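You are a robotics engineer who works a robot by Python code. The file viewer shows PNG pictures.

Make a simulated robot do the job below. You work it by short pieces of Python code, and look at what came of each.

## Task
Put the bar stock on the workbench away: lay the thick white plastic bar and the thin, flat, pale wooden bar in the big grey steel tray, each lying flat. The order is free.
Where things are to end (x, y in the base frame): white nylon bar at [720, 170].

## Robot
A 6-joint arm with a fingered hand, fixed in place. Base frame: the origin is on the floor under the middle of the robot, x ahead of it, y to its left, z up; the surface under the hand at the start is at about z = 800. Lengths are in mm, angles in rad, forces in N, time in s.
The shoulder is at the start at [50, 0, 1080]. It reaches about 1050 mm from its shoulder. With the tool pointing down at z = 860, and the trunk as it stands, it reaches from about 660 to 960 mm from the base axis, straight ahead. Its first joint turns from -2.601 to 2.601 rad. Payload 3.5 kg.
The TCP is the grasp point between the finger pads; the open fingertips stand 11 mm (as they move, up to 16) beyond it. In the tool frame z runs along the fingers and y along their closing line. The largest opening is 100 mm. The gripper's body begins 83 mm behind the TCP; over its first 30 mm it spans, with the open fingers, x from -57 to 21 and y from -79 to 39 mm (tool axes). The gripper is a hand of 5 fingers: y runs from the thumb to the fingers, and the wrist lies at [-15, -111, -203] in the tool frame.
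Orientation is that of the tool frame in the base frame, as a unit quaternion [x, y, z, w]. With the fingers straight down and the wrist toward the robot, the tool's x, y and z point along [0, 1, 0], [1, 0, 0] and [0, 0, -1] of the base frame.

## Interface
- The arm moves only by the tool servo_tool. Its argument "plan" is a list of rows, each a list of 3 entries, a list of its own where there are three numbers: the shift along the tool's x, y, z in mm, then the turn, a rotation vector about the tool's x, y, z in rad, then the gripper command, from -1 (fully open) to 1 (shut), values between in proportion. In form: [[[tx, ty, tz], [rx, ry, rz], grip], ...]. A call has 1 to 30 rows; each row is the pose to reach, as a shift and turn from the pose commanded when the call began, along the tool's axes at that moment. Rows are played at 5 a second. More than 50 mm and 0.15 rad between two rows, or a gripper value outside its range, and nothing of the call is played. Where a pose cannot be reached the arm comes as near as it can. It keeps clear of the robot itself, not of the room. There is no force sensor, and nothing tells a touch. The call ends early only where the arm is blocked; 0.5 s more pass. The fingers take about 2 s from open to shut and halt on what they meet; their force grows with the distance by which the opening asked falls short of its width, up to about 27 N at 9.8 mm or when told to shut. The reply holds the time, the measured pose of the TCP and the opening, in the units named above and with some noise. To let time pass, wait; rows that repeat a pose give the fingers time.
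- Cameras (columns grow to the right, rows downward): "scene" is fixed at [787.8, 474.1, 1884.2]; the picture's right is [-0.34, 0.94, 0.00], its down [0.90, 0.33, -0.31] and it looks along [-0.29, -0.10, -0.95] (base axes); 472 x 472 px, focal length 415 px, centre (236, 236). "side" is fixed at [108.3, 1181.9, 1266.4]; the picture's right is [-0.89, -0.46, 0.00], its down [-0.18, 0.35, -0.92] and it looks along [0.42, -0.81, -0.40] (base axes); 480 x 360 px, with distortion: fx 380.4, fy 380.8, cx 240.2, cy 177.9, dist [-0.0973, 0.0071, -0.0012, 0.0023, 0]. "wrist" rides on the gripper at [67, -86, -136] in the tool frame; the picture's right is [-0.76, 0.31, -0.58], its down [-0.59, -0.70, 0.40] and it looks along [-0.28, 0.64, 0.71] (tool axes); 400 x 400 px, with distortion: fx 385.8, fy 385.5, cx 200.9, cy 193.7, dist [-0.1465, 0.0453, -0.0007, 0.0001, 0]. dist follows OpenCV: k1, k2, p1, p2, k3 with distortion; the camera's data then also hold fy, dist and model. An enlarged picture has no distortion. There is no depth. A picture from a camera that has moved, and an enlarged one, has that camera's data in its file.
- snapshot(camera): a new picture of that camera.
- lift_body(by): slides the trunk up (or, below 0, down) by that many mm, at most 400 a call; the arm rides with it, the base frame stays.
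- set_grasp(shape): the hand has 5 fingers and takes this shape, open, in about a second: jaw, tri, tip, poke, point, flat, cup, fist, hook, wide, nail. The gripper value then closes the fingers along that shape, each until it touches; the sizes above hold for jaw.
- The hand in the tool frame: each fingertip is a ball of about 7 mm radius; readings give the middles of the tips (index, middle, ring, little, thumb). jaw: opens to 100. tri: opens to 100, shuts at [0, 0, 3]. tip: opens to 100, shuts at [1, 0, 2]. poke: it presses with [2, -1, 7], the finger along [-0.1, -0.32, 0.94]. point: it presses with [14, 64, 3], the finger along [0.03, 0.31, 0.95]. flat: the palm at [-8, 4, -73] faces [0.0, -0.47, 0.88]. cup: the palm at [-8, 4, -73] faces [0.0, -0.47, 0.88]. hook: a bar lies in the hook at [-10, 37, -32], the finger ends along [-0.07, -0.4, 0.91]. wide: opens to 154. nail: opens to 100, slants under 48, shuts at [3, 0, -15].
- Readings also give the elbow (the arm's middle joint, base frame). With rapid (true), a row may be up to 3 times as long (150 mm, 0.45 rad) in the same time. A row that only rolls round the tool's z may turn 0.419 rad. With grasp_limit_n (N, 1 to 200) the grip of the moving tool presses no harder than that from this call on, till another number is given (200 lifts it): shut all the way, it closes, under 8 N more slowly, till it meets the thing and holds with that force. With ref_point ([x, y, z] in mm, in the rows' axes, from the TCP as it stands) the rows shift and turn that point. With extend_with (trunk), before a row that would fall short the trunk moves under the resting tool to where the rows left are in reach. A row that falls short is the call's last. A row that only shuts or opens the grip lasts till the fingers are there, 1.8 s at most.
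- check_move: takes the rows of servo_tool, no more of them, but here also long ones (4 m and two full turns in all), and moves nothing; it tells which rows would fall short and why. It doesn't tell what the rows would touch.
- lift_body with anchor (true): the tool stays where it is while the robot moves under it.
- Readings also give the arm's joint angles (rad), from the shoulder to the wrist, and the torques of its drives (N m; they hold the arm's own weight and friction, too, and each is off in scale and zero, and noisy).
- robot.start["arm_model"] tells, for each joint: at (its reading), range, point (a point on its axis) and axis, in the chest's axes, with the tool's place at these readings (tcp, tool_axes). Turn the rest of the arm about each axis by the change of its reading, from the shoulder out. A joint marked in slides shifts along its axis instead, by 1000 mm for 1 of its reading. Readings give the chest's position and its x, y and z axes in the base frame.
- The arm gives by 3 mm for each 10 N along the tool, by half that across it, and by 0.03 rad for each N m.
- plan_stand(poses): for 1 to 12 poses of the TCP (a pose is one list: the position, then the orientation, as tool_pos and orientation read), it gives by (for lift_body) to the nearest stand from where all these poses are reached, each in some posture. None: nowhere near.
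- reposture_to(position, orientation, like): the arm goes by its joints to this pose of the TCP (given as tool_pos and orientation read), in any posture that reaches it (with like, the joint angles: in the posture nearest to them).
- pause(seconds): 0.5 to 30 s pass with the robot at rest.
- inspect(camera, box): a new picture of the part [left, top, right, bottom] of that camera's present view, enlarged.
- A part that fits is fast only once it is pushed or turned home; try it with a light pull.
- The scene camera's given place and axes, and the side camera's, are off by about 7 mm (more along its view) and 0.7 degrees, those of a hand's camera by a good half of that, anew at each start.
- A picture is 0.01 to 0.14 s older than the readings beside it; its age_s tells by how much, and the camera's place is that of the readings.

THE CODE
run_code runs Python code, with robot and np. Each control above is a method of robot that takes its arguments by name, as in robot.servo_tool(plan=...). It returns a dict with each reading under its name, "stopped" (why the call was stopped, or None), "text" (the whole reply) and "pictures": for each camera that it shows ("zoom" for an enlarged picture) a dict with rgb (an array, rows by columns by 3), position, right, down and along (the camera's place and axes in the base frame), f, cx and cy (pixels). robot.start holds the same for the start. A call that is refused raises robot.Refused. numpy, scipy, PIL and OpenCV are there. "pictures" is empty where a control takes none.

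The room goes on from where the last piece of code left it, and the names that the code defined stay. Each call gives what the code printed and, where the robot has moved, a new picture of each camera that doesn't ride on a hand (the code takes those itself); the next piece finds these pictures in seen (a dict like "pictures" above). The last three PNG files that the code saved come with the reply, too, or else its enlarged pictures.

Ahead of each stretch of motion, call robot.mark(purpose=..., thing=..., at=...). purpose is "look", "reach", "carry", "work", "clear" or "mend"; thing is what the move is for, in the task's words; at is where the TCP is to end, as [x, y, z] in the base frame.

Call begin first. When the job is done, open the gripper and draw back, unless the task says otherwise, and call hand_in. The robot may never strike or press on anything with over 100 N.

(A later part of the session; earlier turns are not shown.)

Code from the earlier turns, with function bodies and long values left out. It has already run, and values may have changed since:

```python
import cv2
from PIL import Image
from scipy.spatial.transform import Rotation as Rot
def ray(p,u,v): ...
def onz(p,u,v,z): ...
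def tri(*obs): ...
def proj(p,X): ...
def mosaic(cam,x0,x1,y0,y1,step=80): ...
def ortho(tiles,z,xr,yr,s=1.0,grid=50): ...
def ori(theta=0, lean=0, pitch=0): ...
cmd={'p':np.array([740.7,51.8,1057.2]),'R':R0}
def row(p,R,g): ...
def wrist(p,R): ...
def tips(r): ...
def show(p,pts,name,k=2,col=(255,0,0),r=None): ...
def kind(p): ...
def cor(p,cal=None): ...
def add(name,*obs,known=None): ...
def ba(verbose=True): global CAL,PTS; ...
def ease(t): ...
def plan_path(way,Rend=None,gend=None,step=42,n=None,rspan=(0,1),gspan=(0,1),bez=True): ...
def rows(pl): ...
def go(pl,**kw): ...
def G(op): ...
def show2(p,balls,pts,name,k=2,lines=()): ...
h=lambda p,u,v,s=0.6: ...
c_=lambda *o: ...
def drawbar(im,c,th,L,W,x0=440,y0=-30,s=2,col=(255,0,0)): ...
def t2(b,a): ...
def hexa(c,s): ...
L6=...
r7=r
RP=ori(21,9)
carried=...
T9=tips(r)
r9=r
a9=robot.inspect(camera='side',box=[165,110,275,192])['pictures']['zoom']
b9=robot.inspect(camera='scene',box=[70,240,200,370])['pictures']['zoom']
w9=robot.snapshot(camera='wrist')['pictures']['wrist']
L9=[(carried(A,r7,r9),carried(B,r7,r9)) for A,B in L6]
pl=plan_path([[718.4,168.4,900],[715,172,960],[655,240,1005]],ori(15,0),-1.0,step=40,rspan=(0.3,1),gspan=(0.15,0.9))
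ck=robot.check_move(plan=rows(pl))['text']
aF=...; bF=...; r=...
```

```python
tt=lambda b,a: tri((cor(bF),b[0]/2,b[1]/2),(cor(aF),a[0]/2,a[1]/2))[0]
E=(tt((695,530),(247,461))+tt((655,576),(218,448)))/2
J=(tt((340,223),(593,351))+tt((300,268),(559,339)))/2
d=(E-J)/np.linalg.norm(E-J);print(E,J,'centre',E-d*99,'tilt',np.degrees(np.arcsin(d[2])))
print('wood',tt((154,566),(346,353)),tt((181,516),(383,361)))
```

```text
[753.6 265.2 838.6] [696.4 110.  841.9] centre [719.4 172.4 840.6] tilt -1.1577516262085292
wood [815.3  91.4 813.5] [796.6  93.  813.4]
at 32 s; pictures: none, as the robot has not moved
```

Request:
hand_in()

```text
Handed in.
```

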